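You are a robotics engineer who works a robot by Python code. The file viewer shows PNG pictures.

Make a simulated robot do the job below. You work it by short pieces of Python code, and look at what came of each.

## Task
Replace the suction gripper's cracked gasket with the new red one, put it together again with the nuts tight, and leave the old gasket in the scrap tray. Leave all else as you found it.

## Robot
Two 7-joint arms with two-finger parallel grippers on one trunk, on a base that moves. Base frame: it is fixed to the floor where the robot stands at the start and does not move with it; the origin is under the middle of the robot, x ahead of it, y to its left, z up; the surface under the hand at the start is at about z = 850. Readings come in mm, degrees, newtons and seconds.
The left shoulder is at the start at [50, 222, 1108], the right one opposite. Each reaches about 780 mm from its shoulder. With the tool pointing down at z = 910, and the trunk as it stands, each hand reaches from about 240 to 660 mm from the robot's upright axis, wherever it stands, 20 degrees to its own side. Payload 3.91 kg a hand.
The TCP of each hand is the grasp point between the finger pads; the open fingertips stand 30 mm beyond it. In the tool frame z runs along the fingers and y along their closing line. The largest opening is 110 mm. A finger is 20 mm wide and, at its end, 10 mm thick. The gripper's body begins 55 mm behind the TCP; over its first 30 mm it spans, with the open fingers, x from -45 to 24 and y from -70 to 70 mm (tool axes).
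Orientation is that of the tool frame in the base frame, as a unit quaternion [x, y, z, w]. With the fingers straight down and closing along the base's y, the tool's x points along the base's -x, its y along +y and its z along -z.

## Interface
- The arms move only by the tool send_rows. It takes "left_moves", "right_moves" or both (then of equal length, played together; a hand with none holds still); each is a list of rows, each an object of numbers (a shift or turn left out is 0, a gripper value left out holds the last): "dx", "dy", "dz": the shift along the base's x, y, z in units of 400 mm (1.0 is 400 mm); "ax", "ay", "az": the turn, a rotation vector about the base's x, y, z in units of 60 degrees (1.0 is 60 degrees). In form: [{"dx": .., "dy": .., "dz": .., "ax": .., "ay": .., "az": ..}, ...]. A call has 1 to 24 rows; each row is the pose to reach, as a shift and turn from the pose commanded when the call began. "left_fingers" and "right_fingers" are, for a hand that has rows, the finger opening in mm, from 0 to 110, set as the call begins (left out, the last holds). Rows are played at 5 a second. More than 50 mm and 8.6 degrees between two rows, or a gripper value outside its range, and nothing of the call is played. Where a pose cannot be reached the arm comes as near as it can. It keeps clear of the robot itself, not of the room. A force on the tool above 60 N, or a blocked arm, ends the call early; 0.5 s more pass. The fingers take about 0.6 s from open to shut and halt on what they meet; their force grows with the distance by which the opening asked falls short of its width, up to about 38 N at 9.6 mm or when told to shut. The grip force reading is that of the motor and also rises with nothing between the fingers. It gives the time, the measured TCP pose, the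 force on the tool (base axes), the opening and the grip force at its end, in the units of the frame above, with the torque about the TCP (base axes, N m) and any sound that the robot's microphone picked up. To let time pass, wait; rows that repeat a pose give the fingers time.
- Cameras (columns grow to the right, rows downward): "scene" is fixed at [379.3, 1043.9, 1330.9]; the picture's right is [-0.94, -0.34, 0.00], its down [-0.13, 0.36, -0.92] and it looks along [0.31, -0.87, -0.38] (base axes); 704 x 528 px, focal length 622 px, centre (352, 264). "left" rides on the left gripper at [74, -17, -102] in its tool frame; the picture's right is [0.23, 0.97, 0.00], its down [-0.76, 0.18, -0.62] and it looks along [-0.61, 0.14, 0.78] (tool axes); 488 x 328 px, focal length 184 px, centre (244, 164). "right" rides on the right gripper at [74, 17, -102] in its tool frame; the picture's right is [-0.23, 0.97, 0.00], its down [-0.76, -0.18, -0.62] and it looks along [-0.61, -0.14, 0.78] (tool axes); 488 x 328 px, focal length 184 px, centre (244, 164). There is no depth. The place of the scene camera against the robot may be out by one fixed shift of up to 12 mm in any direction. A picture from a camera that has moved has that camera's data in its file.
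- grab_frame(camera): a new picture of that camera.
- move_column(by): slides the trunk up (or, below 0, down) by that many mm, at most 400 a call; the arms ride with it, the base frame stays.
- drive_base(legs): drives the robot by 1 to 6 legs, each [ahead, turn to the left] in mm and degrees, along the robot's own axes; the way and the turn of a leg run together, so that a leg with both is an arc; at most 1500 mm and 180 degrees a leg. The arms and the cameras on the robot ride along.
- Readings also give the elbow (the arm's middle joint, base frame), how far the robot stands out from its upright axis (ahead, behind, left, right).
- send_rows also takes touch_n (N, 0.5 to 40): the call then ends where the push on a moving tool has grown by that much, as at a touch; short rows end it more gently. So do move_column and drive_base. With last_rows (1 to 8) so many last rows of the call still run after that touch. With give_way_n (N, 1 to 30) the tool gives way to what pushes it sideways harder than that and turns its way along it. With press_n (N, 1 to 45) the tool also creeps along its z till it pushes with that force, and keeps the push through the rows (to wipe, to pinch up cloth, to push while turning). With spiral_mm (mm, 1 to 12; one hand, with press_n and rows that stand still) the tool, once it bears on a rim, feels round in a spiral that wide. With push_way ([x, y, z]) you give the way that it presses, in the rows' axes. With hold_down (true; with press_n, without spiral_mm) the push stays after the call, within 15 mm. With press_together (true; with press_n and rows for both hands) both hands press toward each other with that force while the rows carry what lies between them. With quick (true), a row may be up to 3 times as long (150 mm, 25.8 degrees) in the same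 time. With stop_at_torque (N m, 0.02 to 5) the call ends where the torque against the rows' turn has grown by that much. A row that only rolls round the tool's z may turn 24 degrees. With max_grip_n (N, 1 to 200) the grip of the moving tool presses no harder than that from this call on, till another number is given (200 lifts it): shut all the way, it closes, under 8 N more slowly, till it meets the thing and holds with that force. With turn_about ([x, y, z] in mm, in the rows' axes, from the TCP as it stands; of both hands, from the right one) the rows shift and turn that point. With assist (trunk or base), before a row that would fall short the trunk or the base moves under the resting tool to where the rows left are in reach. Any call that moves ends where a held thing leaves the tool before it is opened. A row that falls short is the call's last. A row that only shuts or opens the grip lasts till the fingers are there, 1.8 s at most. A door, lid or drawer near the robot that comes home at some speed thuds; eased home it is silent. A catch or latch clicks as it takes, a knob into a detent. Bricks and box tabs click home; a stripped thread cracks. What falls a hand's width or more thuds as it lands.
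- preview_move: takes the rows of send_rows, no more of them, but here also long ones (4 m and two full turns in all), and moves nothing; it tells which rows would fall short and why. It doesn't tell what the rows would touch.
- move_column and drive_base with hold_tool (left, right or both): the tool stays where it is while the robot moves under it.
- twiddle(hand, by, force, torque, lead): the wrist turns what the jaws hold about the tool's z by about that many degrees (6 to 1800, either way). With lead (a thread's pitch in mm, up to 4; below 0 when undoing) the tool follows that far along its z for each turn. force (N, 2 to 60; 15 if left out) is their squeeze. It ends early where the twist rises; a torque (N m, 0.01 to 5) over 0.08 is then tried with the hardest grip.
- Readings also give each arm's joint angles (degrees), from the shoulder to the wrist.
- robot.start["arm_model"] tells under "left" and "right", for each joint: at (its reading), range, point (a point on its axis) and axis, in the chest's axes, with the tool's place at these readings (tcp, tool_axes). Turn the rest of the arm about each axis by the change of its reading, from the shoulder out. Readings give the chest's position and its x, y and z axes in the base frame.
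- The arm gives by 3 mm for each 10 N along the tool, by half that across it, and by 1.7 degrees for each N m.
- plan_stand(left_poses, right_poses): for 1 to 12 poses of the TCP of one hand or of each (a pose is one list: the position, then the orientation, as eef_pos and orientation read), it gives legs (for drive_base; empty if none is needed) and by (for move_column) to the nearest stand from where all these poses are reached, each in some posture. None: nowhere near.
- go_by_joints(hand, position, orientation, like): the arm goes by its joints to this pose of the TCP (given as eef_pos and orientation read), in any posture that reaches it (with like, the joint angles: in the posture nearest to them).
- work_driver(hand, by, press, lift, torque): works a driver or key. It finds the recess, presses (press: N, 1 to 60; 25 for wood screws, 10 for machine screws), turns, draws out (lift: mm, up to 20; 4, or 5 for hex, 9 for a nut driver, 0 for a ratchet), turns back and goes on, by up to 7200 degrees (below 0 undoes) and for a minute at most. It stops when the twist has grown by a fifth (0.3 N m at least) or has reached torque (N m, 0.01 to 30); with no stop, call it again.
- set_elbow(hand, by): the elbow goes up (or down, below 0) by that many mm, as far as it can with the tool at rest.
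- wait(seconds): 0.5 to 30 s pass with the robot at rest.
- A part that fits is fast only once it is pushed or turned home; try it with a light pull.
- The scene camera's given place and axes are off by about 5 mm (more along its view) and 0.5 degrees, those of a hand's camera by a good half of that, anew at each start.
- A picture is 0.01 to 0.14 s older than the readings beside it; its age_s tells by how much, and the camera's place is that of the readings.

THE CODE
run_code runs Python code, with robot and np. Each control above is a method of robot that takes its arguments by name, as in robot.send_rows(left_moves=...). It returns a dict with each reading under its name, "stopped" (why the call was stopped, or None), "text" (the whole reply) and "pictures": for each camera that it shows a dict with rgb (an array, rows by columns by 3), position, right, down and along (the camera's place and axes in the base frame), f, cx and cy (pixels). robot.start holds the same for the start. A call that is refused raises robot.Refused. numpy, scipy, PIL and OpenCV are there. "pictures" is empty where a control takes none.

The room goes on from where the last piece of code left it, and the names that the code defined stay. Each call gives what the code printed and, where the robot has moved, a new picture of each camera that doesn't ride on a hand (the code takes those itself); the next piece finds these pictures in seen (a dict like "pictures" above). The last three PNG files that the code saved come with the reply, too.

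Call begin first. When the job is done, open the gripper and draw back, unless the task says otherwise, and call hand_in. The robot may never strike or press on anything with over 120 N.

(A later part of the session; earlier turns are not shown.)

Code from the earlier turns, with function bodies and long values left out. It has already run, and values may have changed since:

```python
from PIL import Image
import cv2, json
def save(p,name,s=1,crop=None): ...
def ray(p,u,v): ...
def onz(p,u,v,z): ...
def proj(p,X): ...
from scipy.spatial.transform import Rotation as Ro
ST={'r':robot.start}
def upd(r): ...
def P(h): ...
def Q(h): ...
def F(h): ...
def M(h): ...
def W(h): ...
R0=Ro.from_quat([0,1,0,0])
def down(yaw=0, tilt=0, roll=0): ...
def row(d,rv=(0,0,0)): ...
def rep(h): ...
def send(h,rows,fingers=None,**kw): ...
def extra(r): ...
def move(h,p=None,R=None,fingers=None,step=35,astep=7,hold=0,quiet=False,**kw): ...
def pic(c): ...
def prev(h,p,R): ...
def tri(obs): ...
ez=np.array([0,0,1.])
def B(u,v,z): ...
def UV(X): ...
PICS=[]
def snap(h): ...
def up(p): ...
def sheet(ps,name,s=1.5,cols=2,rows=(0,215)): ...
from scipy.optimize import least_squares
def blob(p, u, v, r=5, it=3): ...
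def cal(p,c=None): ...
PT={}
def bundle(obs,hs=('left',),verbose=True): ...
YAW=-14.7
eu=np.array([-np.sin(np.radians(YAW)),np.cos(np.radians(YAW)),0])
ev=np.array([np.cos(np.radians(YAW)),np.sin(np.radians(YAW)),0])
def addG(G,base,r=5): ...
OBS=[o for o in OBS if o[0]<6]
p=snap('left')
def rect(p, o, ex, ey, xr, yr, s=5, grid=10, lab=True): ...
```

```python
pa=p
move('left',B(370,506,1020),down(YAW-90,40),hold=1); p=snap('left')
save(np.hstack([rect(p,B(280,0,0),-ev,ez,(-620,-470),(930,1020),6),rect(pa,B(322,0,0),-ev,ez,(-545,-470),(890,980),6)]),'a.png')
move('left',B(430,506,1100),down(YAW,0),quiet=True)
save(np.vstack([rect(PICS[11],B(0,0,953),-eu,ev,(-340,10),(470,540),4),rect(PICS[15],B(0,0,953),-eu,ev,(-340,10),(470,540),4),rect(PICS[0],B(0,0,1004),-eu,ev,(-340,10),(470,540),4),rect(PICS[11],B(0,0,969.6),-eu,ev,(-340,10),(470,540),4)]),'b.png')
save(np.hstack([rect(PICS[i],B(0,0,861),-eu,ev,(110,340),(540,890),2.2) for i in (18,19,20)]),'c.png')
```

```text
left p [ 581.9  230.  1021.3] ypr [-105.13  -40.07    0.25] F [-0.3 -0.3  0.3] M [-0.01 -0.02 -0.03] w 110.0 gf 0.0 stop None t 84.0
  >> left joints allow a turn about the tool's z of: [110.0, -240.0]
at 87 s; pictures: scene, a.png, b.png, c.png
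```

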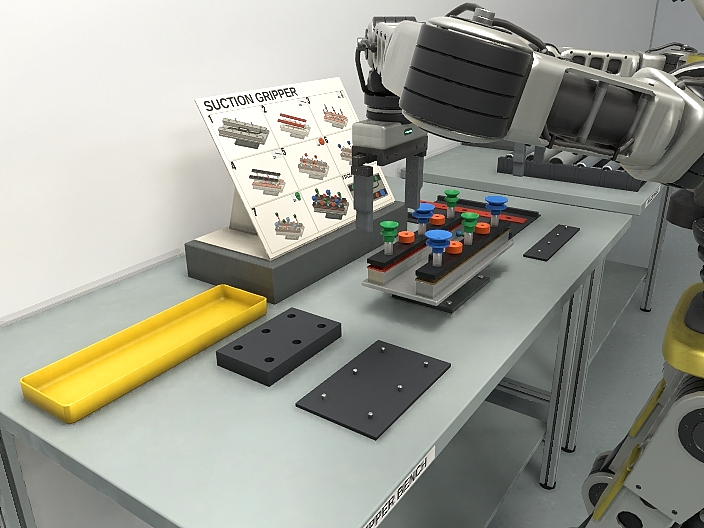

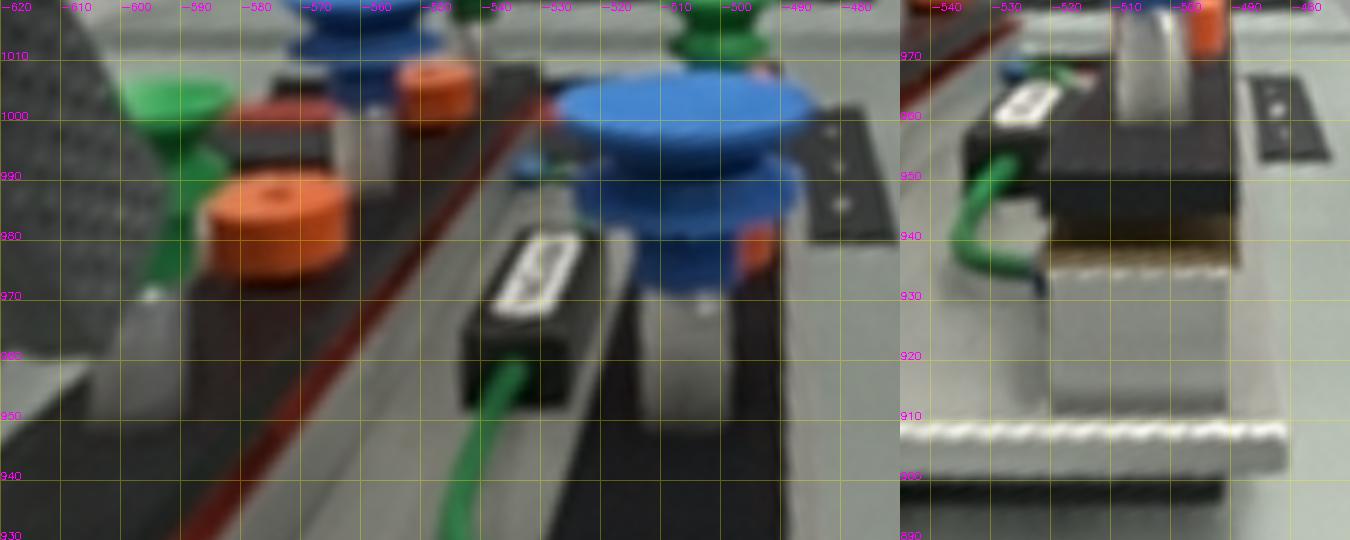

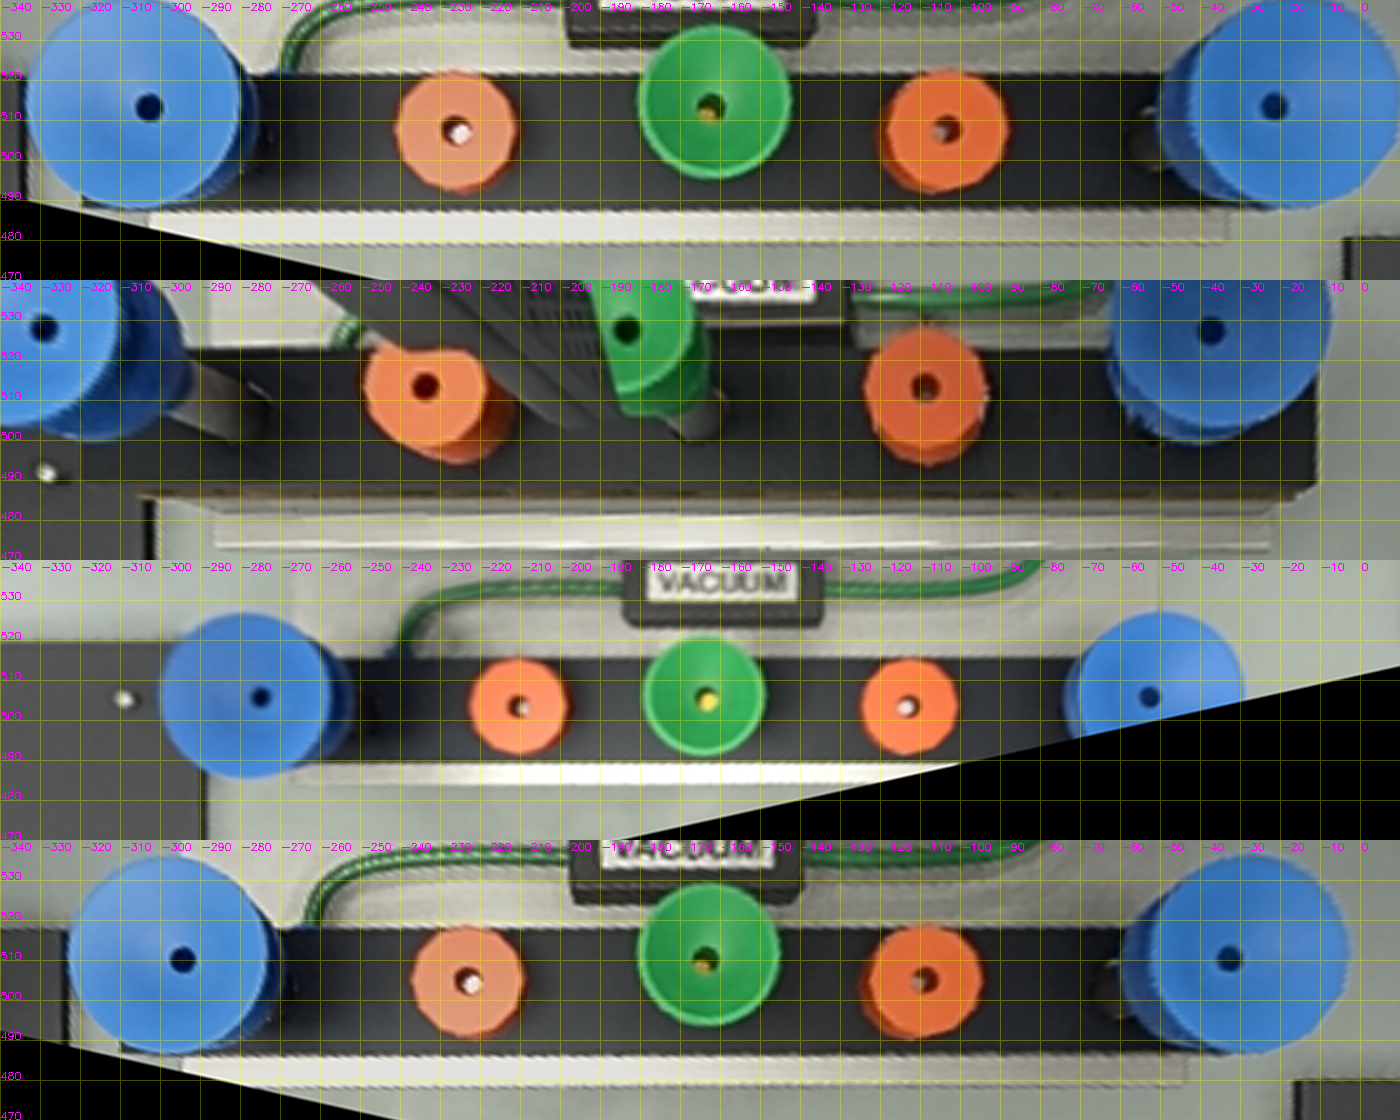

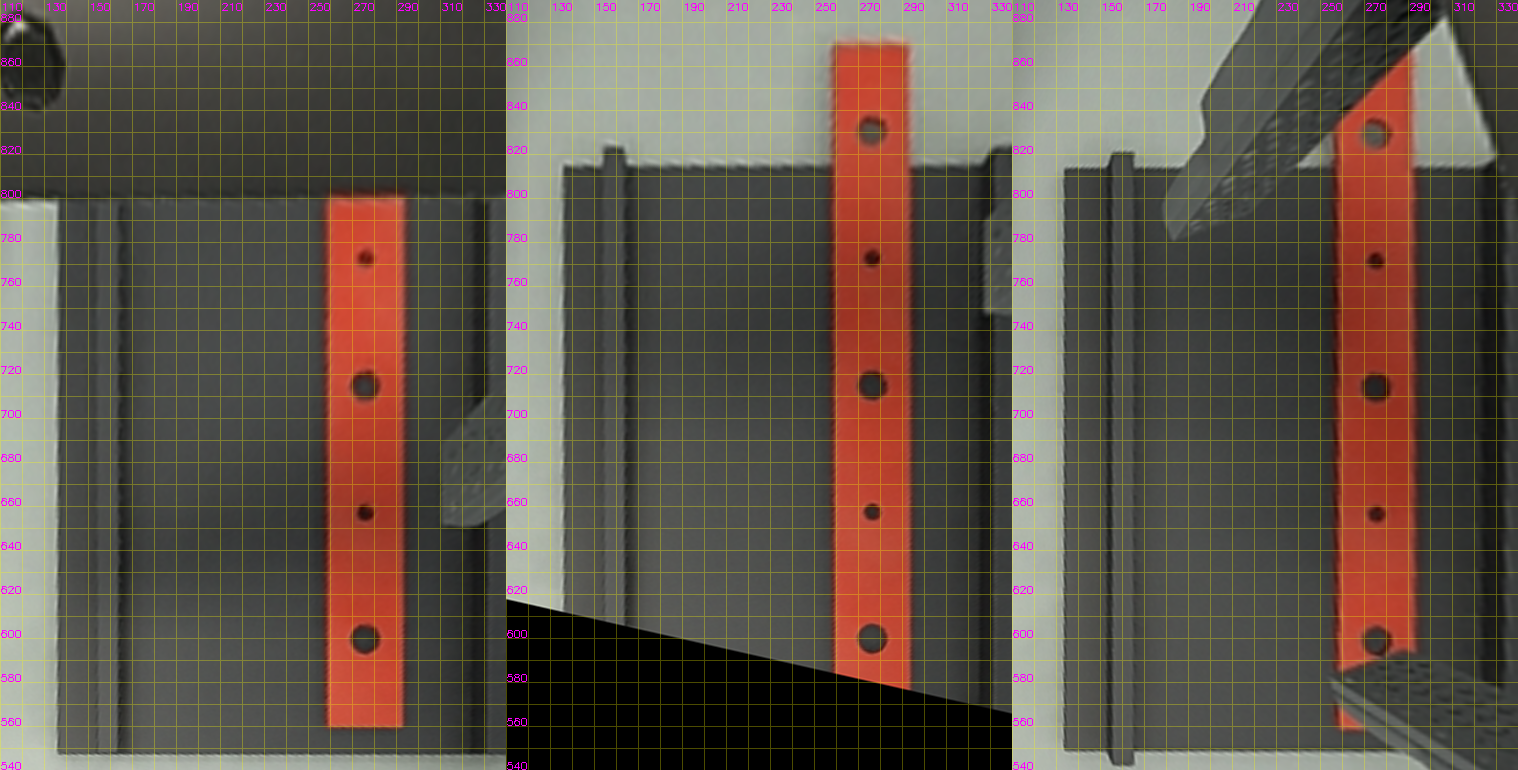

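```python
def fine(h,p,R,tol=.45,atol=.25,n=4,quiet=True,fingers=None,**kw):
    p=np.array(p,float)
    r=move(h,p,R,fingers=fingers,quiet=True,hold=1,**kw)
    if r['stopped']: return r
    for i in range(n):
        e=p-P(h); a=(R*Q(h).inv()).as_rotvec(degrees=True)
        if np.linalg.norm(e)<tol*1.5 and np.linalg.norm(a)<atol*1.7: break
        r=send(h,[row(e*.8,a*.7)]*2)
        if r['stopped']: break
    if not quiet: show(h)
    return r
def show(h,t=''):
    r=ST['r']; e=(Ro.from_euler('z',-YAW,degrees=True)*Q(h)*R0.inv()).as_euler('ZYX',degrees=True)
    print(t,h,'uvz',UV(P(h)),'ypr',e,'F',UV(F(h)),'M',UV(M(h)),'w',W(h),'gf',r[h+'_finger_force'],'stop',r['stopped'])
def extra(r):
    ls=[x for x in r['text'].split('\n') if not any(x.startswith(k) for k in ['clock','left_','right_','trunk travel','robot x','stands out','chest ']) and 'joints allow' not in x]
    if ls: print('  >>',' | '.join(ls))
def rel(h,d,n=None,fingers=None,hold=0,rv=(0,0,0),t='',quiet=False,**kw):
    d=B(*d); rv=np.array(rv,float); n=n or max(1,int(np.ceil(np.linalg.norm(d)/20)),int(np.ceil(np.linalg.norm(rv)/7)))
    rows=[row(d*(i+1)/n,rv*(i+1)/n) for i in range(n)]; rows+=[rows[-1]]*hold
    r=send(h,rows,fingers,**kw)
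    if not quiet or r['stopped']: show(h,t);extra(r)
    return r
def grip(h,w,n=3,**kw): return rel(h,(0,0,0),n=n,fingers=w,t='grip',**kw)
def rest(s=.5): return upd(robot.wait(seconds=s))
D0=down(YAW)
fine('left',B(440,572,905),D0,fingers=20,quiet=False)
for i in range(4): rest(); show('left')
rel('left',(0,0,-30),n=24,touch_n=2)
rest(); show('left')
rel('left',(0,0,40))
```

```text
left uvz [440.6  572.12 906.1 ] ypr [0.11 0.01 0.11] F [0.76 0.94 0.3 ] M [ 0.01 -0.01 -0.01] w 19.9 gf 0.2 stop None
 left uvz [440.72 572.19 906.2 ] ypr [0.11 0.01 0.11] F [ 0.24 -0.27  0.8 ] M [ 0.03  0.03 -0.02] w 19.9 gf 0.1 stop None
 left uvz [440.82 572.17 906.2 ] ypr [0.11 0.01 0.11] F [ 0.6  -0.47 -0.6 ] M [0.03 0.02 0.04] w 19.9 gf 0.1 stop None
 left uvz [440.92 572.14 906.1 ] ypr [0.11 0.01 0.11] F [ 0.59  0.26 -0.4 ] M [-0.   -0.01 -0.03] w 19.9 gf 0.0 stop None
 left uvz [440.92 572.14 906.1 ] ypr [0.11 0.01 0.11] F [-0.32 -0.43 -0.1 ] M [ 0.04 -0.02 -0.01] w 19.9 gf 0.1 stop None
 left uvz [439.47 570.97 880.1 ] ypr [0.11 0.01 0.11] F [0.59 0.26 0.2 ] M [ 0.02  0.04 -0.01] w 19.9 gf 0.0 stop stopped in row 22 (left hand): the force on the tool changed by as much as was asked; the commanded pose now lies on the row's line, as far along as the tool got
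  >> stopped in row 22 (left hand): the force on the tool changed by as much as was asked; the commanded pose now lies on the row's line, as far along as the tool got
 left uvz [439.47 570.97 880.1 ] ypr [0.11 0.01 0.11] F [-0.24  0.27  0.3 ] M [0.01 0.02 0.01] w 19.9 gf 0.1 stop None
 left uvz [440.25 571.18 921.5 ] ypr [-0.12  0.    0.  ] F [0.65 1.28 0.1 ] M [-0.01 -0.01  0.03] w 19.9 gf 0.2 stop None
at 99 s; pictures: scene
```

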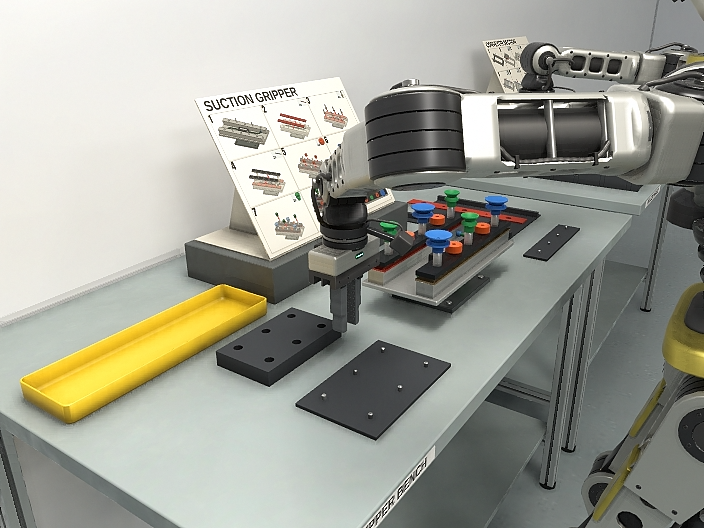

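```python
fine('left',B(459,480,920),D0)
fine('left',B(459,480,897),D0,quiet=False)
rel('left',(0,0,-18),n=24,touch_n=3.5)
rest(); show('left')
rel('left',(0,0,80))
# plate corners from earlier pictures
def sp(i,k,a,b): return (cal(PICS[i]),(a-732*(k%2))/1.5,(b-322*(k//2))/1.5)
for ob in [[sp(6,0,300,94),sp(7,1,1003,141),sp(9,3,993,447),sp(3,3,1195,435)],[sp(6,0,464,135),sp(7,1,1213,187),sp(3,3,1347,474),sp(0,0,687,167)],
   [sp(16,0,412,172),sp(17,1,1164,172),sp(18,2,420,349),sp(20,4,186,701)],[sp(16,0,489,84),sp(17,1,1174,47),sp(10,0,289,69),sp(15,5,925,741)]]:
    X,e=tri(ob);print(UV(X),e)
```

```text
left uvz [459.01 479.52 897.2 ] ypr [-0.    0.13  0.1 ] F [0. 0. 1.] M [-0.01 -0.02  0.  ] w 19.9 gf 0.0 stop None
 left uvz [458.16 479.84 886.8 ] ypr [-0.    0.01  0.11] F [-0.49 -0.7   0.7 ] M [ 0.01 -0.   -0.02] w 19.9 gf 0.1 stop stopped in row 18 (left hand): the force on the tool changed by as much as was asked; the commanded pose now lies on the row's line, as far along as the tool got
  >> stopped in row 18 (left hand): the force on the tool changed by as much as was asked; the commanded pose now lies on the row's line, as far along as the tool got
 left uvz [458.14 479.75 886.8 ] ypr [-0.    0.13  0.1 ] F [-0.49 -0.29  0.6 ] M [-0.01  0.01  0.01] w 19.9 gf 0.0 stop None
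 left uvz [456.84 478.74 966.8 ] ypr [-0.    0.01  0.11] F [-0.68 -0.23 -1.6 ] M [ 0.01 -0.   -0.02] w 19.9 gf 0.2 stop None
[396.38 541.91 856.5 ] [array([0.4, 0.2]), array([-0.3, -0.1]), array([-0.8, -0.9]), array([-0.6,  0.8])]
[595.77 540.7  857.69] [array([ 0.3, -0.1]), array([-0.3,  0.6]), array([-0.2, -0.2]), array([ 0.1, -0.1])]
[-134.93  546.71  854.84] [array([-0.5,  0. ]), array([ 0.3, -0.1]), array([ 0.7, -0.7]), array([0.4, 0.5])]
[-68.97 486.42 859.74] [array([-0.4, -0.1]), array([-0.3, -0.9]), array([0.5, 0.2]), array([-0.4,  0.4])]
at 109 s; pictures: scene
```

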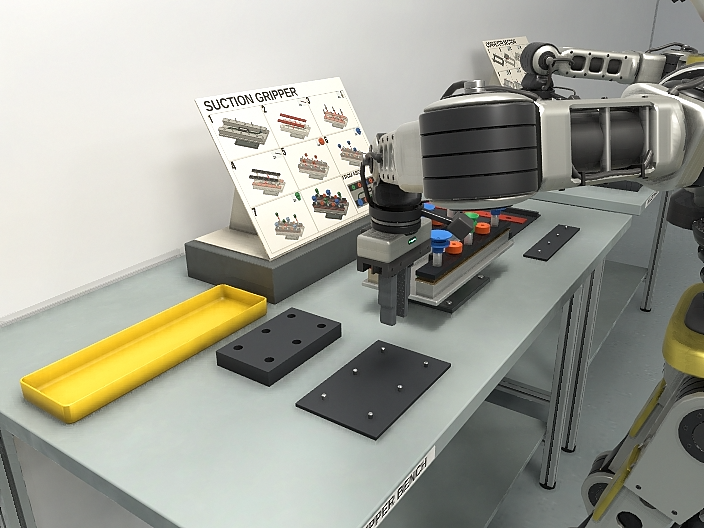

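```python
VN=506.05; US=dict(L=280.1,M=165.1,R=50.1); UN=dict(L=222.6,R=107.6)
move('left',B(440,490,1070),D0,fingers=58,quiet=True)
fine('left',B(US['L'],VN,1060),D0,quiet=False)
p=snap('left')
def mark(p,Xs,s=4,crop=None,flip=True):
    im=np.array(Image.fromarray(p['rgb']).resize((488*s,328*s),Image.BICUBIC)); c=cal(p)
    for X in Xs:
        u,v=proj(c,X)*s; cv2.drawMarker(im,(int(round(u-.5)),int(round(v-.5))),(255,255,0),cv2.MARKER_CROSS,9,1)
    if crop: im=im[crop[1]*s:crop[3]*s,crop[0]*s:crop[2]*s]
    return im[::-1,::-1].copy() if flip else im
CR=(130,20,370,200)
a=mark(p,[PT['nL'],PT['NL'],PT['fL']],crop=CR,s=3)
fine('left',B(US['L'],VN,1012),D0,quiet=False)
p=snap('left')
save(np.hstack([a,mark(p,[PT['nL'],PT['NL'],PT['fL']],crop=CR,s=3)]),'a.png')
```

```text
left uvz [ 280.43  506.21 1059.7 ] ypr [-0.12 -0.07  0.36] F [-0.36  0.2  -0.7 ] M [0.01 0.02 0.  ] w 58.1 gf 0.1 stop None
 left uvz [ 279.73  505.88 1012.9 ] ypr [ 0.11 -0.11  0.01] F [-0.1  -0.39 -0.1 ] M [-0.01  0.    0.03] w 58.1 gf 0.0 stop None
at 117 s; pictures: scene, a.png
```

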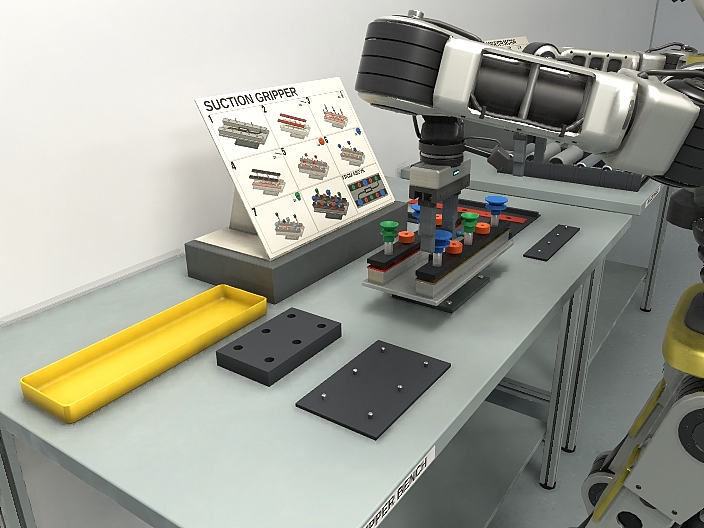

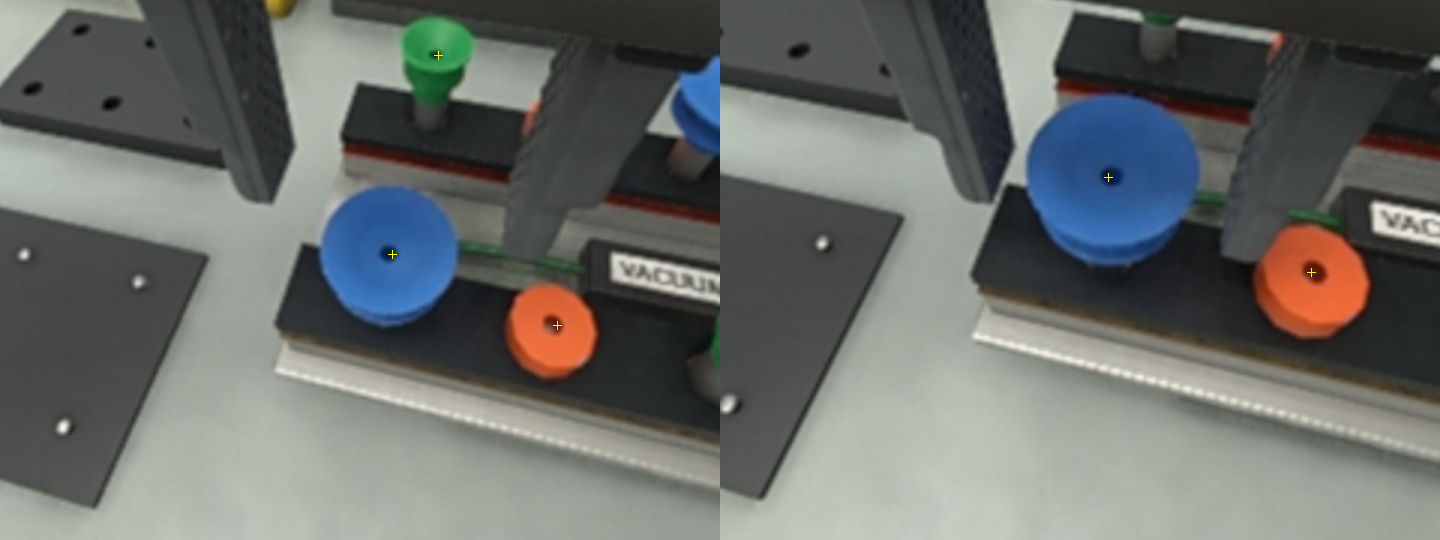

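```python
for q in PICS[-6:]+PICS[:3]:
    A=np.array([q['right'],q['down'],q['along']]).T
    print(q['h'],q['tR'].inv().apply(np.array(q['position'])-q['tp']),Ro.from_matrix(q['tR'].inv().as_matrix()@A).as_rotvec(degrees=True))
RAD={}
def locate(p,names,verbose=True,rad=None):
    # true TCP position of this picture from known spots
    c=cal(p); obs=[]
    for n in names:
        u,v=proj(c,PT[n])
        if not(6<u<482 and 6<v<200): continue
        dist=(PT[n]-c['position'])@c['along']
        r=max(4,int(round(RAD.get(n,RAD.get(n[0],3))*c['f']/dist*1.35+1.5)))
        q=blob(p,u,v,r)
        if q is None or np.hypot(q[0]-u,q[1]-v)>3.5: continue
        obs.append((n,np.array(q)))
    def cam(x):
        q=dict(c); Rr=Ro.from_rotvec(x[3:],degrees=True)
        q['position']=p['tp']+x[:3]+Rr.apply(c['position']-p['tp'])
        for k in('right','down','along'): q[k]=Rr.apply(c[k])
        return q
    def res(x):
        q=cam(x); return np.concatenate([(proj(q,PT[n])-o)/.3 for n,o in obs]+[x/np.array([.8,.8,.5,.15,.15,.2])])
    s=least_squares(res,np.zeros(6),loss='soft_l1')
    if verbose: print('  seen at',UV(p['tp']+s.x[:3]),'corr',UV(s.x[:3]),s.x[3:],[n for n,_ in obs],'res',(np.abs(s.fun[:-6]).max()*.3).round(2) if obs else None)
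    p['fix']=cam(s.x)
    return p['tp']+s.x[:3]
RAD.update(h=6.5,p=2.5,q=2.5)
locate(PICS[-2],['nL','NL','fL','p4','p5','p1'] [:5]);locate(PICS[-1],['nL','NL'])
grip('left',30,n=5,max_grip_n=25)
rest();show('left')
p=snap('left');locate(p,['nL','NL'])
save(mark(p,[PT['nL'],PT['NL']],crop=CR,s=4),'a.png')
```

```text
right [  73.08   17.97 -103.11] [-27.29 -34.51  98.84]
right [  73.65   15.91 -102.01] [-27.09 -34.45  98.78]
left [  73.52  -19.12 -102.91] [-32.66 -25.77  73.77]
left [  73.22  -17.63 -102.58] [-32.63 -25.84  73.78]
left [  73.56  -17.21 -102.2 ] [-32.59 -25.73  73.69]
left [  72.25  -17.39 -102.95] [-32.37 -25.69  73.81]
left [  73.28  -16.89 -103.68] [-32.5  -25.67  73.84]
left [  71.61  -17.37 -102.96] [-32.5  -25.96  73.73]
left [  73.61  -16.28 -102.1 ] [-32.53 -25.79  73.79]
  seen at [ 279.22  506.2  1059.67] corr [-1.21 -0.01 -0.03] [-0.05  0.02 -0.02] ['nL', 'NL', 'fL', 'p4', 'p5'] res 0.1
  seen at [ 280.47  505.58 1012.76] corr [ 0.75 -0.29 -0.14] [ 0.01 -0.01  0.02] ['nL', 'NL'] res 0.07
grip left uvz [ 280.07  505.99 1013.  ] ypr [ 0.11 -0.11  0.01] F [ 0.14 -0.66  1.  ] M [-0.01 -0.04  0.  ] w 40.3 gf 21.9 stop None
 left uvz [ 280.07  505.99 1013.  ] ypr [ 0.11 -0.11  0.01] F [-0.16  0.97  0.  ] M [-0.   -0.01  0.05] w 40.3 gf 22.6 stop None
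  seen at [ 280.55  505.64 1012.7 ] corr [ 0.48 -0.35 -0.3 ] [ 0.04 -0.01  0.  ] ['nL', 'NL'] res 0.15
at 120 s; pictures: scene, a.png
```

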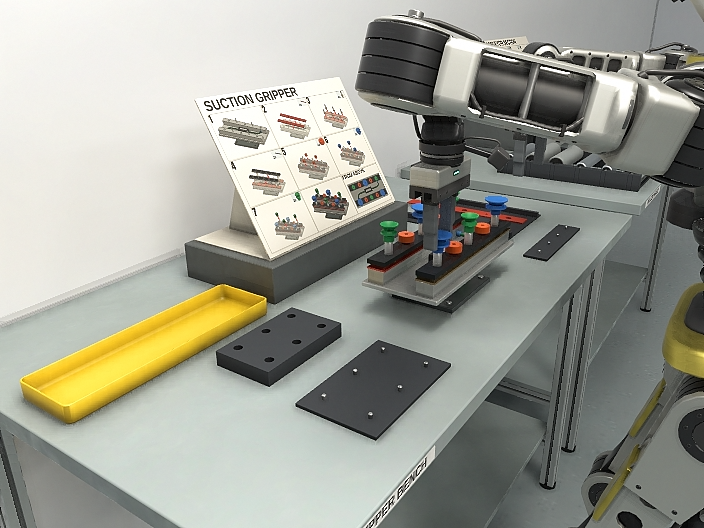

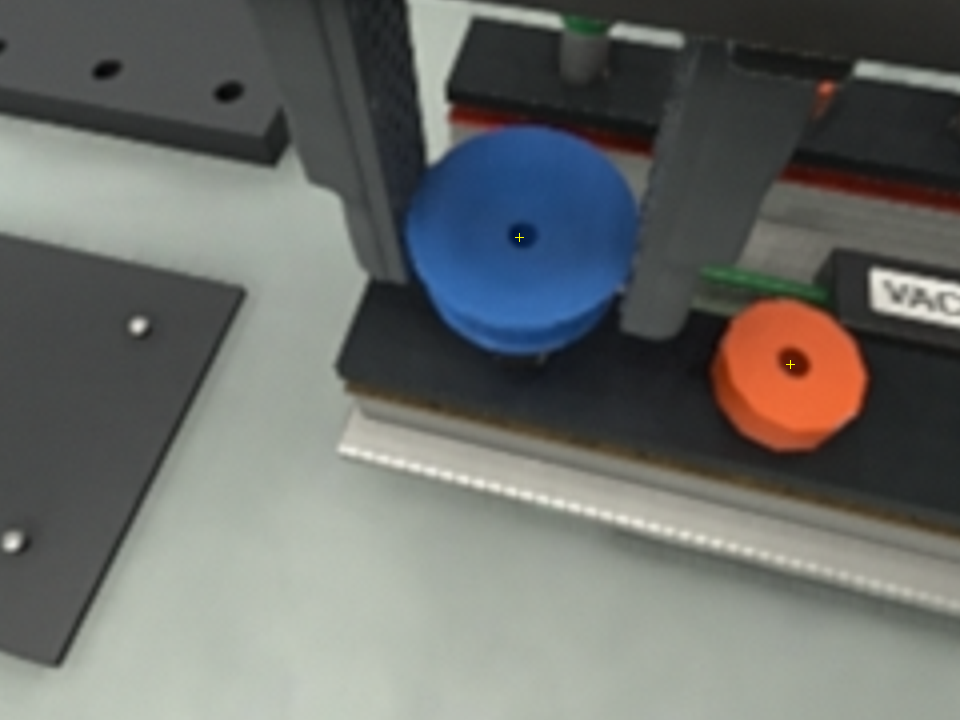

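```python
def mount(q):
    A=np.array([q['right'],q['down'],q['along']]).T
    return q['tR'].inv().apply(np.array(q['position'])-q['tp']),Ro.from_matrix(q['tR'].inv().as_matrix()@A).as_rotvec(degrees=True)
print(mount(PICS[-1]))
for h in('left','right'):
    m=np.array([np.r_[mount(q)] for q in PICS if q['h']==h]);print(h,m.mean(0),m.std(0))
for i in range(5):
    rel('left',(0,0,2),n=2,hold=1)
```

```text
(array([  72.25,  -17.39, -102.95]), array([-32.39, -25.68,  73.8 ]))
left [  73.48  -17.36 -103.14  -32.51  -25.79   73.77] [0.9  0.69 0.77 0.08 0.1  0.07]
right [  73.41   16.42 -102.36  -27.38  -34.5    98.75] [0.63 1.09 0.45 0.1  0.06 0.05]
 left uvz [ 279.94  505.92 1013.  ] ypr [ 0.11 -0.11  0.01] F [ 2.48  0.8  -5.5 ] M [-0.05  0.01  0.01] w 40.3 gf 22.3 stop None
 left uvz [ 280.41  506.52 1016.1 ] ypr [ 0.11 -0.23  0.03] F [ 1.73  1.1  -1.4 ] M [-0.08  0.07 -0.02] w 40.3 gf 22.2 stop None
  >> heard: pop
 left uvz [ 280.41  506.11 1019.3 ] ypr [ 0.11 -0.11  0.01] F [ 0.54  0.48 -0.8 ] M [ 0.01  0.04 -0.02] w 40.3 gf 22.2 stop None
 left uvz [ 281.05  507.39 1019.7 ] ypr [ 0.11 -0.11  0.01] F [-1.37  0.67  0.3 ] M [ 0.02 -0.01  0.  ] w 40.3 gf 22.2 stop None
 left uvz [ 279.76  506.8  1021.5 ] ypr [ 0.11 -0.11  0.01] F [ 0.12 -0.34 -0.4 ] M [0.03 0.01 0.02] w 40.3 gf 22.0 stop None
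at 123 s; pictures: scene
```

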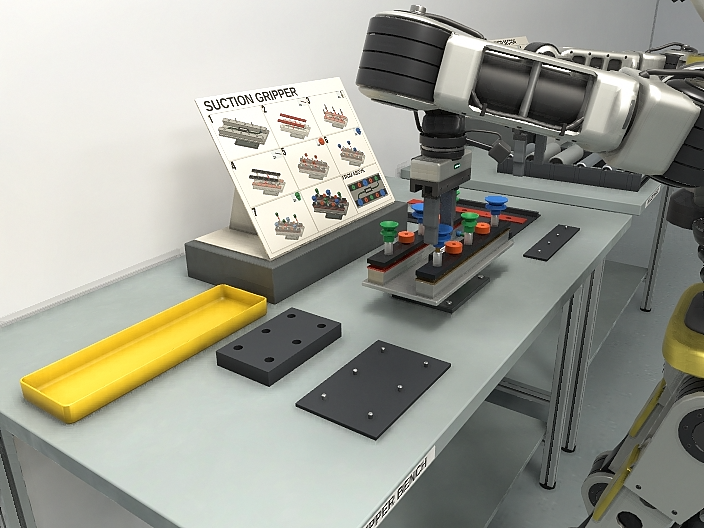

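```python
MNT={'left':(np.array([73.55,-17.1,-102.6]),Ro.from_rotvec([-32.51,-25.79,73.77],degrees=True)),'right':(np.array([73.55,16.9,-102.5]),Ro.from_rotvec([-27.38,-34.5,98.75],degrees=True))}
def snap(h):
    p=dict(pic(h)); p['h']=h; p['tp0']=P(h); p['tR0']=Q(h)
    A=np.array([p['right'],p['down'],p['along']]).T; t,Rm=MNT[h]
    R2=Ro.from_matrix(A)*Rm.inv(); R=Ro.from_rotvec((R2*Q(h).inv()).as_rotvec()/2)*Q(h)
    tp=(P(h)+np.array(p['position'])-R.apply(t))/2
    p['tp']=tp;p['tR']=R;p['position']=tp+R.apply(t);p['right'],p['down'],p['along']=(R*Rm).as_matrix().T
    PICS.append(p); return p
def intool(p,u,v,zt):
    # point in the tool frame (mm) of pixel u,v at tool depth zt
    o,d=ray(cal(p),u,v); o=p['tR'].inv().apply(o-p['tp']); d=p['tR'].inv().apply(d)
    return o+d*(zt-o[2])/d[2]
def held(p,zt,r=6,g=(0,0)):
    u,v=proj(cal(p),p['tp']+p['tR'].apply([g[0],g[1],zt])); q=blob(p,u,v,r); return intool(p,*q,zt)
print(held(PICS[-1],15.7))
rel('left',(0,0,30)); p=snap('left'); print(held(p,15.7))
rel('left',(0,30,0)); p=snap('left'); locate(p,['NL','p4','p5']);print(held(p,15.7))
save(mark(p,[PT['nL'],PT['NL']],crop=CR,s=4),'a.png')
save(pic('scene'),'b.png',6,(380,180,520,310))
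```

```text
[-0.5  -0.49 15.7 ]
 left uvz [ 279.48  507.7  1054.7 ] ypr [ 0.11 -0.11  0.01] F [-1.02  0.06 -0.1 ] M [-0.   -0.01  0.05] w 40.3 gf 22.7 stop None
[ 0.52 -0.19 15.7 ]
 left uvz [ 278.93  537.51 1052.6 ] ypr [0.11 0.   0.  ] F [-0.3  -1.16 -0.8 ] M [ 0.04 -0.   -0.01] w 40.3 gf 22.0 stop None
  seen at [ 279.56  535.88 1052.55] corr [ 0.49 -0.83 -0.13] [0.01 0.05 0.02] ['NL', 'p4', 'p5'] res 0.15
[ 0.51 -0.18 15.7 ]
at 125 s; pictures: scene, a.png, b.png
```

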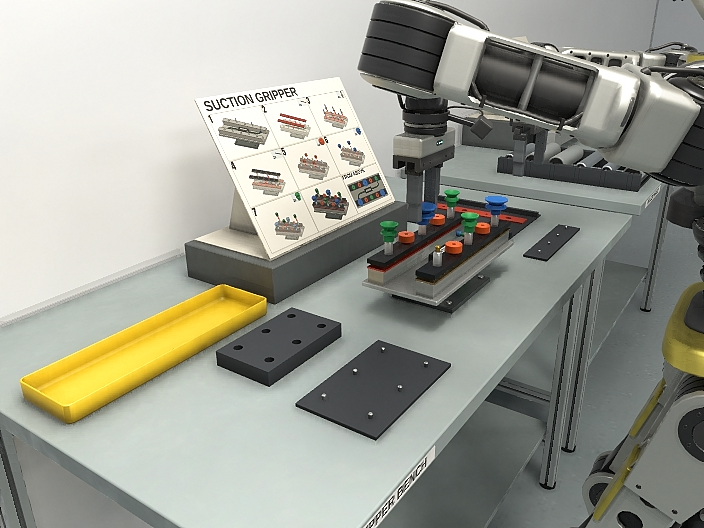

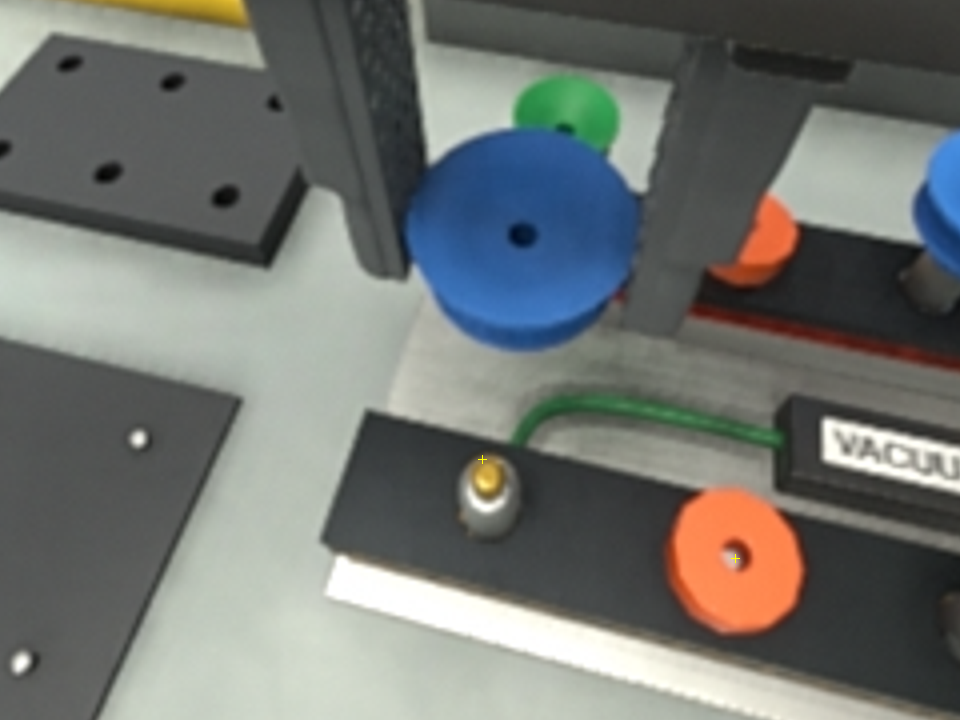

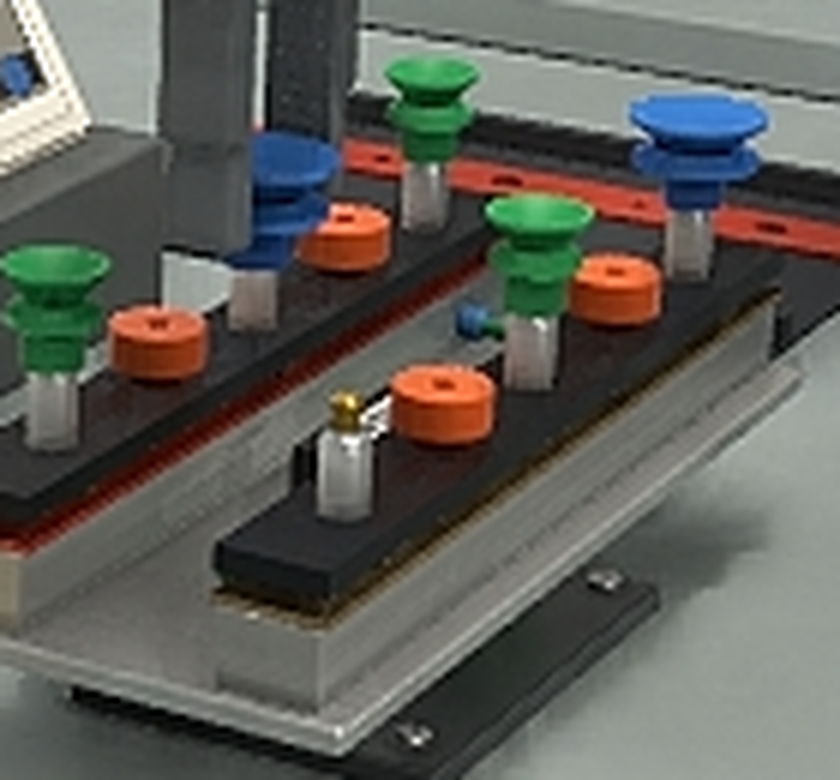

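```python
PT['p1']=B(423.4,444.4,865.6)
def servo(h,tgt,R,names,tol=.35,n=5,verbose=True):
    tgt=np.array(tgt,float)
    for i in range(n):
        rest(); p=snap(h); X=locate(p,names,verbose=False); e=tgt-X
        a=(R*p['tR'].inv()).as_rotvec(degrees=True)
        if (np.hypot(*e[:2])<tol and abs(e[2])<1 and np.linalg.norm(a)<.5) or i==n-1: break
        if np.linalg.norm(a)<.35: a=a*0
        r=send(h,[row(e*.9,a*.7)]*2)
        if r['stopped']: print(r['stopped']); break
    if verbose: locate(p,names); print('  servo',i,'err',UV(e),'a',a)
    return p
PINS=['p1','p2','p3','p4','p5','p6','h1','h2']
move('left',B(423.4,517,1055),D0,quiet=True)
move('left',B(423.4,517,912),D0,quiet=True)
p=servo('left',PT['p4']*[1,1,0]+B(0.2,0.5,910),D0,['p1','p2','p5','p6','p3'])
save(mark(p,[PT[n] for n in PINS],s=3,crop=(100,0,488,200)),'a.png')
```

```text
seen at [423.04 516.74 909.92] corr [ 0.58 -0.37 -0.11] [-0.    0.02 -0.01] ['p1', 'p2', 'p5', 'p6', 'p3'] res 0.57
  servo 4 err [0.56 0.42 0.08] a [ 0.06  0.05 -0.03]
at 132 s; pictures: scene, a.png
```

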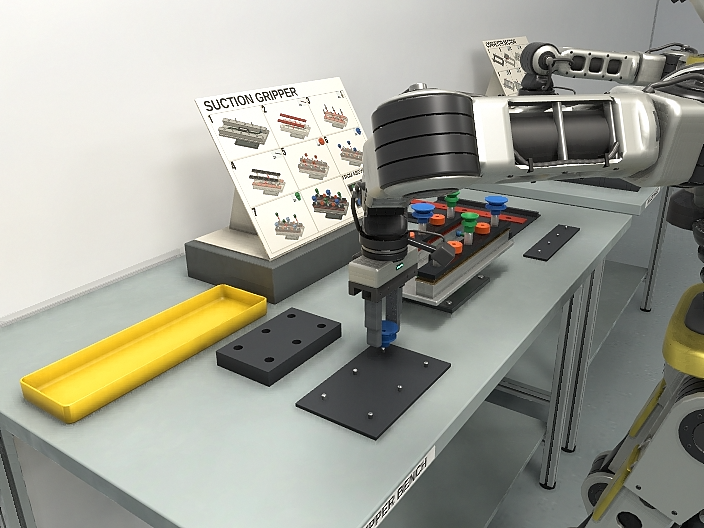

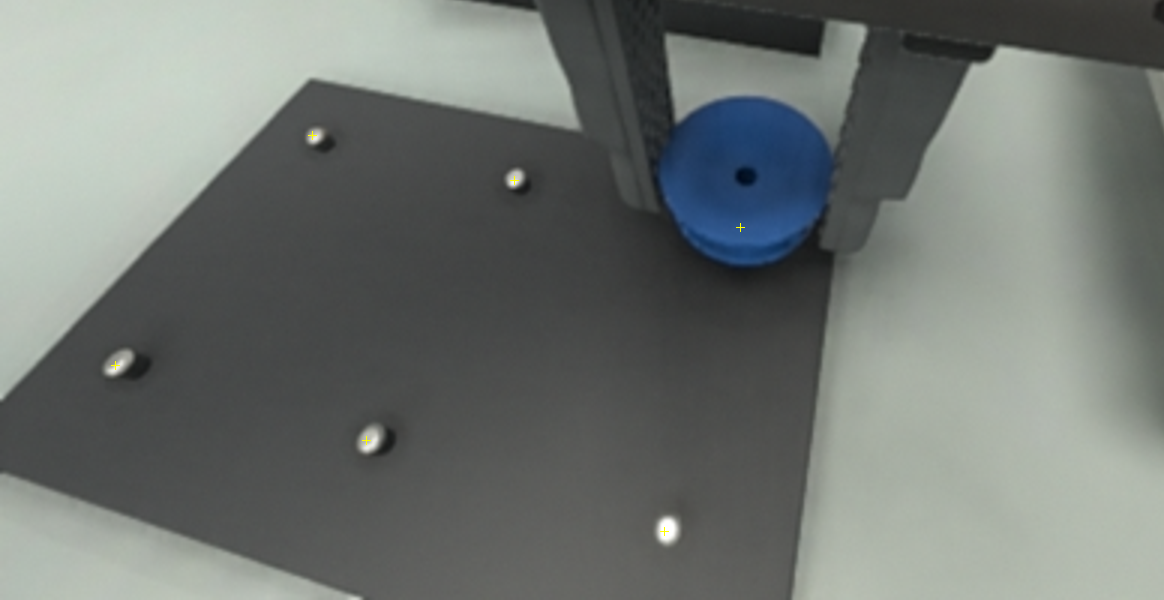

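```python
for q in PICS[-5:]: locate(q,['p1','p2','p5','p6','p3'])
rel('left',(0.4,0.3,-18),n=18,touch_n=3)
rest();show('left');p=snap('left');locate(p,['p1','p2','p5','p6','p3']);print(held(p,15.7))
```

```text
seen at [425.71 517.79 912.22] corr [0.26 0.11 0.11] [ 0.04 -0.02 -0.03] ['p1', 'p2', 'p5', 'p6', 'p3'] res 0.52
  seen at [423.52 517.55 909.67] corr [ 0.17 -0.29  0.02] [ 0.04  0.01 -0.01] ['p1', 'p2', 'p5', 'p6', 'p3'] res 0.55
  seen at [423.04 516.66 911.14] corr [-0.49  0.08 -0.54] [-0.05 -0.04  0.  ] ['p1', 'p2', 'p5', 'p6', 'p3'] res 0.61
  seen at [423.03 516.73 909.91] corr [ 0.57 -0.37 -0.12] [-0.01  0.01  0.01] ['p1', 'p2', 'p5', 'p6', 'p3'] res 0.58
  seen at [423.04 516.74 909.92] corr [ 0.58 -0.37 -0.11] [-0.    0.02 -0.01] ['p1', 'p2', 'p5', 'p6', 'p3'] res 0.57
 left uvz [423.04 517.39 896.5 ] ypr [ 0.11 -0.11  0.01] F [0.35 0.53 0.  ] M [ 0.02 -0.03  0.02] w 40.3 gf 22.7 stop stopped in row 15 (left hand): the force on the tool changed by as much as was asked; the commanded pose now lies on the row's line, as far along as the tool got
  >> stopped in row 15 (left hand): the force on the tool changed by as much as was asked; the commanded pose now lies on the row's line, as far along as the tool got
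 left uvz [423.01 517.29 896.5 ] ypr [ 0.11 -0.11  0.01] F [-0.32 -0.02  0.2 ] M [ 0.01 -0.04 -0.01] w 40.3 gf 22.6 stop None
  seen at [422.85 517.38 896.96] corr [0.44 0.42 0.03] [-0.   -0.03  0.04] ['p1', 'p2', 'p5', 'p6', 'p3'] res 0.49
[ 0.56 -0.2  15.7 ]
at 136 s; pictures: scene
```

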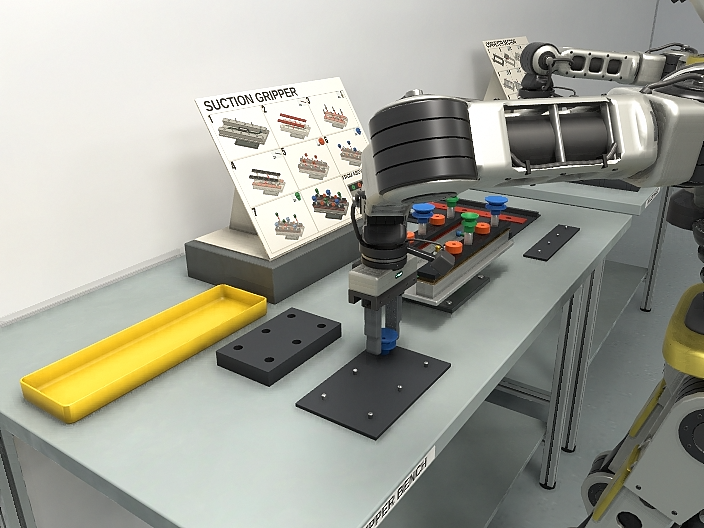

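```python
grip('left',56,n=3)
rel('left',(0,0,40))
p=snap('left'); a=mark(p,[PT['p4']*[1,1,0]+ez*881],s=3,crop=CR)
move('left',B(423,510,1060),D0,quiet=True)
move('left',B(US['M'],VN,1060),D0,fingers=46,quiet=True)
ASM=['NL','NR','nM','nR','FL','FR','fM','fL','fR']
p=servo('left',B(US['M'],VN,1040),D0,ASM,tol=.7,n=3)
rel('left',(0,0,-28))
p=servo('left',B(US['M'],VN,1012.5),D0,ASM,tol=.6,n=3)
save(np.hstack([a,mark(p,[PT[n] for n in ASM],s=3,crop=CR)]),'a.png')
```

```text
grip left uvz [423.01 517.29 896.5 ] ypr [ 0.11 -0.11  0.01] F [-0.26  0.17  0.1 ] M [ 0.03 -0.01  0.02] w 56.3 gf 0.0 stop None
 left uvz [422.93 518.14 936.1 ] ypr [ 0.11 -0.11  0.01] F [ 0.57 -0.98 -0.4 ] M [0.   0.01 0.  ] w 56.3 gf 0.0 stop None
  seen at [ 164.74  506.13 1039.77] corr [ 0.15  0.03 -0.45] [ 0.06  0.08 -0.01] ['NL', 'NR', 'nM', 'nR', 'FL', 'fM', 'fR'] res 2.29
  servo 2 err [ 0.36 -0.08  0.23] a [ 0.05 -0.05 -0.13]
 left uvz [ 166.85  506.33 1011.9 ] ypr [0.22 0.   0.  ] F [ 0.61 -0.06 -0.1 ] M [-0.02  0.01  0.  ] w 46.2 gf 0.0 stop None
  seen at [ 165.04  506.26 1012.55] corr [-0.67  0.14 -0.27] [ 0.06 -0.01  0.05] ['NL', 'NR', 'nM', 'nR', 'FR', 'fR'] res 3.27
  servo 1 err [ 0.06 -0.21 -0.05] a [-0.04 -0.05 -0.2 ]
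at 146 s; pictures: scene, a.png
```

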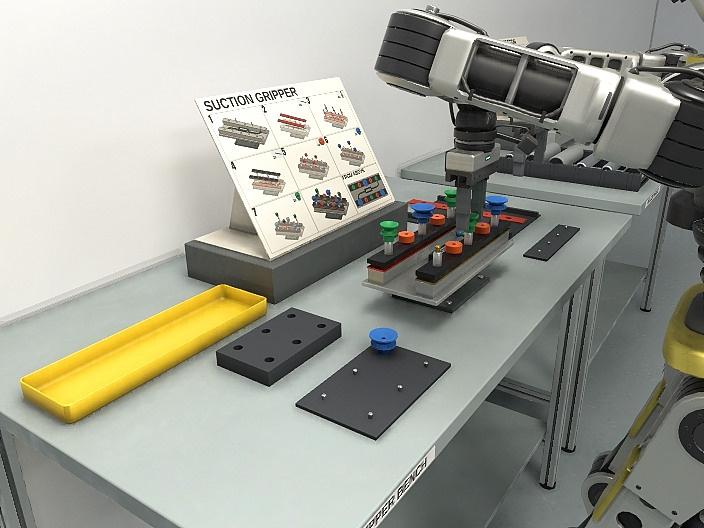

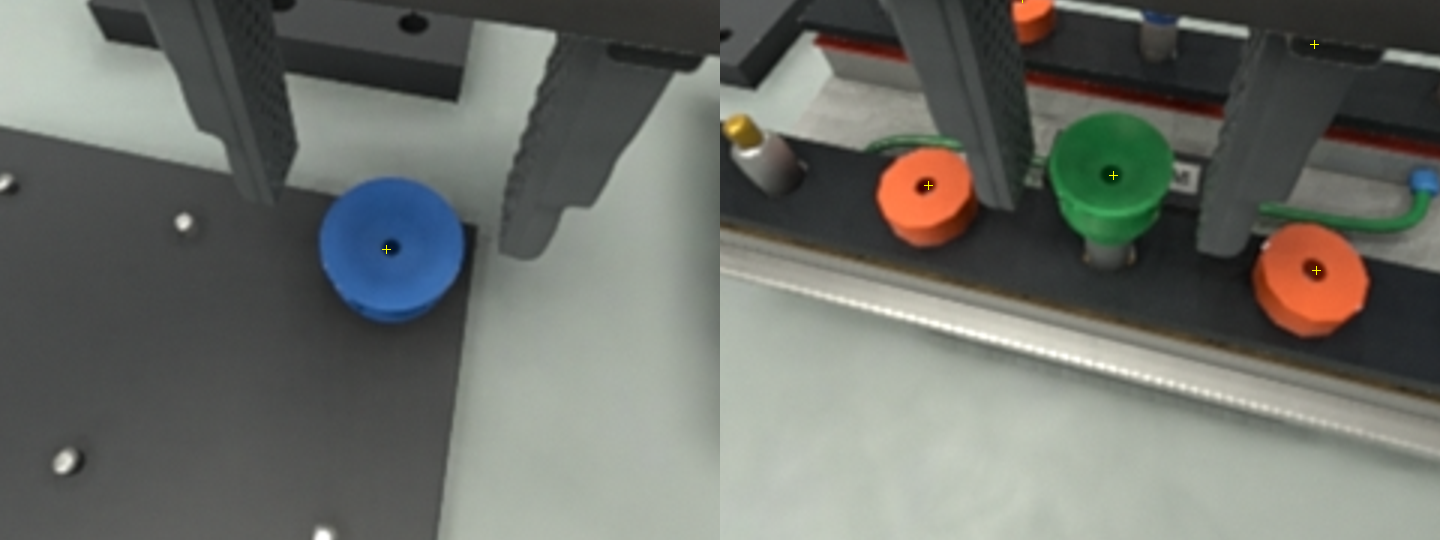

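```python
def visible(p,X,w=None):
    # is X hidden by the hand? rough boxes for fingers and body in the tool frame
    c=cal(p); o=p['tR'].inv().apply(c['position']-p['tp']); x=p['tR'].inv().apply(X-p['tp'])
    w=p.get('w',W(p['h'])); s=o+np.linspace(0,1,150)[:,None]*(x-o)
    ay=np.abs(s[:,1])
    f=(np.abs(s[:,0])<13)&(ay>w/2-2.5)&(ay<w/2+np.where(s[:,2]>8,13,21))&(s[:,2]<33)&(s[:,2]>-60)
    b=(s[:,0]<27)&(ay<80)&(s[:,2]<-53)
    return not (f|b).any()
_loc=locate
def locate(p,names,verbose=True):
    p.setdefault('w',W(p['h']))
    return _loc(p,[n for n in names if visible(p,PT[n])],verbose)
def pull_cup(h='left'):
    grip(h,20,n=5,max_grip_n=25)
    p=snap(h); print('held',held(p,15.5))
    rel(h,(0,0,6),n=6,hold=1); rel(h,(0,0,36),n=4)
    p=snap(h); o=held(p,15.5); print('held',o); return o
def park_cup(pin,o,names,open_w,h='left'):
    T=PT[pin]*[1,1,0]-D0.apply([o[0],o[1],0])
    move(h,T+ez*1055,D0,quiet=True); move(h,T+ez*915,D0,quiet=True)
    servo(h,T+ez*910,D0,names,tol=.6,n=4)
    rel(h,(0,0,-18),n=18,touch_n=3)
    if P(h)[2]<898.5:
        grip(h,open_w); rel(h,(0,0,40)); return True
    return False
o=pull_cup()
print(park_cup('p5',o,['p1','p2','p3','p6'],46))
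p=snap('left'); save(mark(p,[PT['p5']*[1,1,0]+ez*881],s=3,crop=CR),'a.png')
```

```text
grip left uvz [ 166.02  506.34 1012.8 ] ypr [0.11 0.   0.  ] F [-0.05  0.22  0.3 ] M [ 0.   -0.02 -0.02] w 28.5 gf 22.7 stop None
held [ 0.15 -0.13 15.5 ]
 left uvz [ 164.31  505.35 1015.5 ] ypr [ 0.34 -0.07  0.36] F [ 3.48  0.64 -2.1 ] M [-0.05  0.15 -0.01] w 28.5 gf 22.7 stop None
  >> heard: pop
 left uvz [ 163.31  504.27 1054.  ] ypr [ 0.22  0.11 -0.01] F [-0.79  0.52 -0.1 ] M [-0.02  0.01 -0.03] w 28.5 gf 22.0 stop None
held [ 0.12 -0.17 15.5 ]
  seen at [495.29 516.79 910.87] corr [ 1.29 -0.18 -0.36] [-0.02 -0.01  0.06] ['p2', 'p3', 'p6'] res 0.16
  servo 1 err [ 0.32 -0.32 -0.87] a [-0.11 -0.1  -0.17]
 left uvz [494.98 517.74 896.9 ] ypr [0.22 0.13 0.1 ] F [-0.32 -0.02  0.2 ] M [-0.    0.03 -0.02] w 28.5 gf 22.7 stop stopped in row 15 (left hand): the force on the tool changed by as much as was asked; the commanded pose now lies on the row's line, as far along as the tool got
  >> stopped in row 15 (left hand): the force on the tool changed by as much as was asked; the commanded pose now lies on the row's line, as far along as the tool got
grip left uvz [494.93 517.55 896.9 ] ypr [ 0.22 -0.31  0.27] F [-0.29 -0.34 -0.4 ] M [-0.02  0.03 -0.03] w 46.3 gf 0.1 stop None
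 left uvz [495.25 516.02 936.2 ] ypr [ 0.22 -0.31  0.27] F [0.17 0.26 0.2 ] M [ 0.03 -0.01  0.03] w 46.3 gf 0.0 stop None
True
at 162 s; pictures: scene, a.png
```

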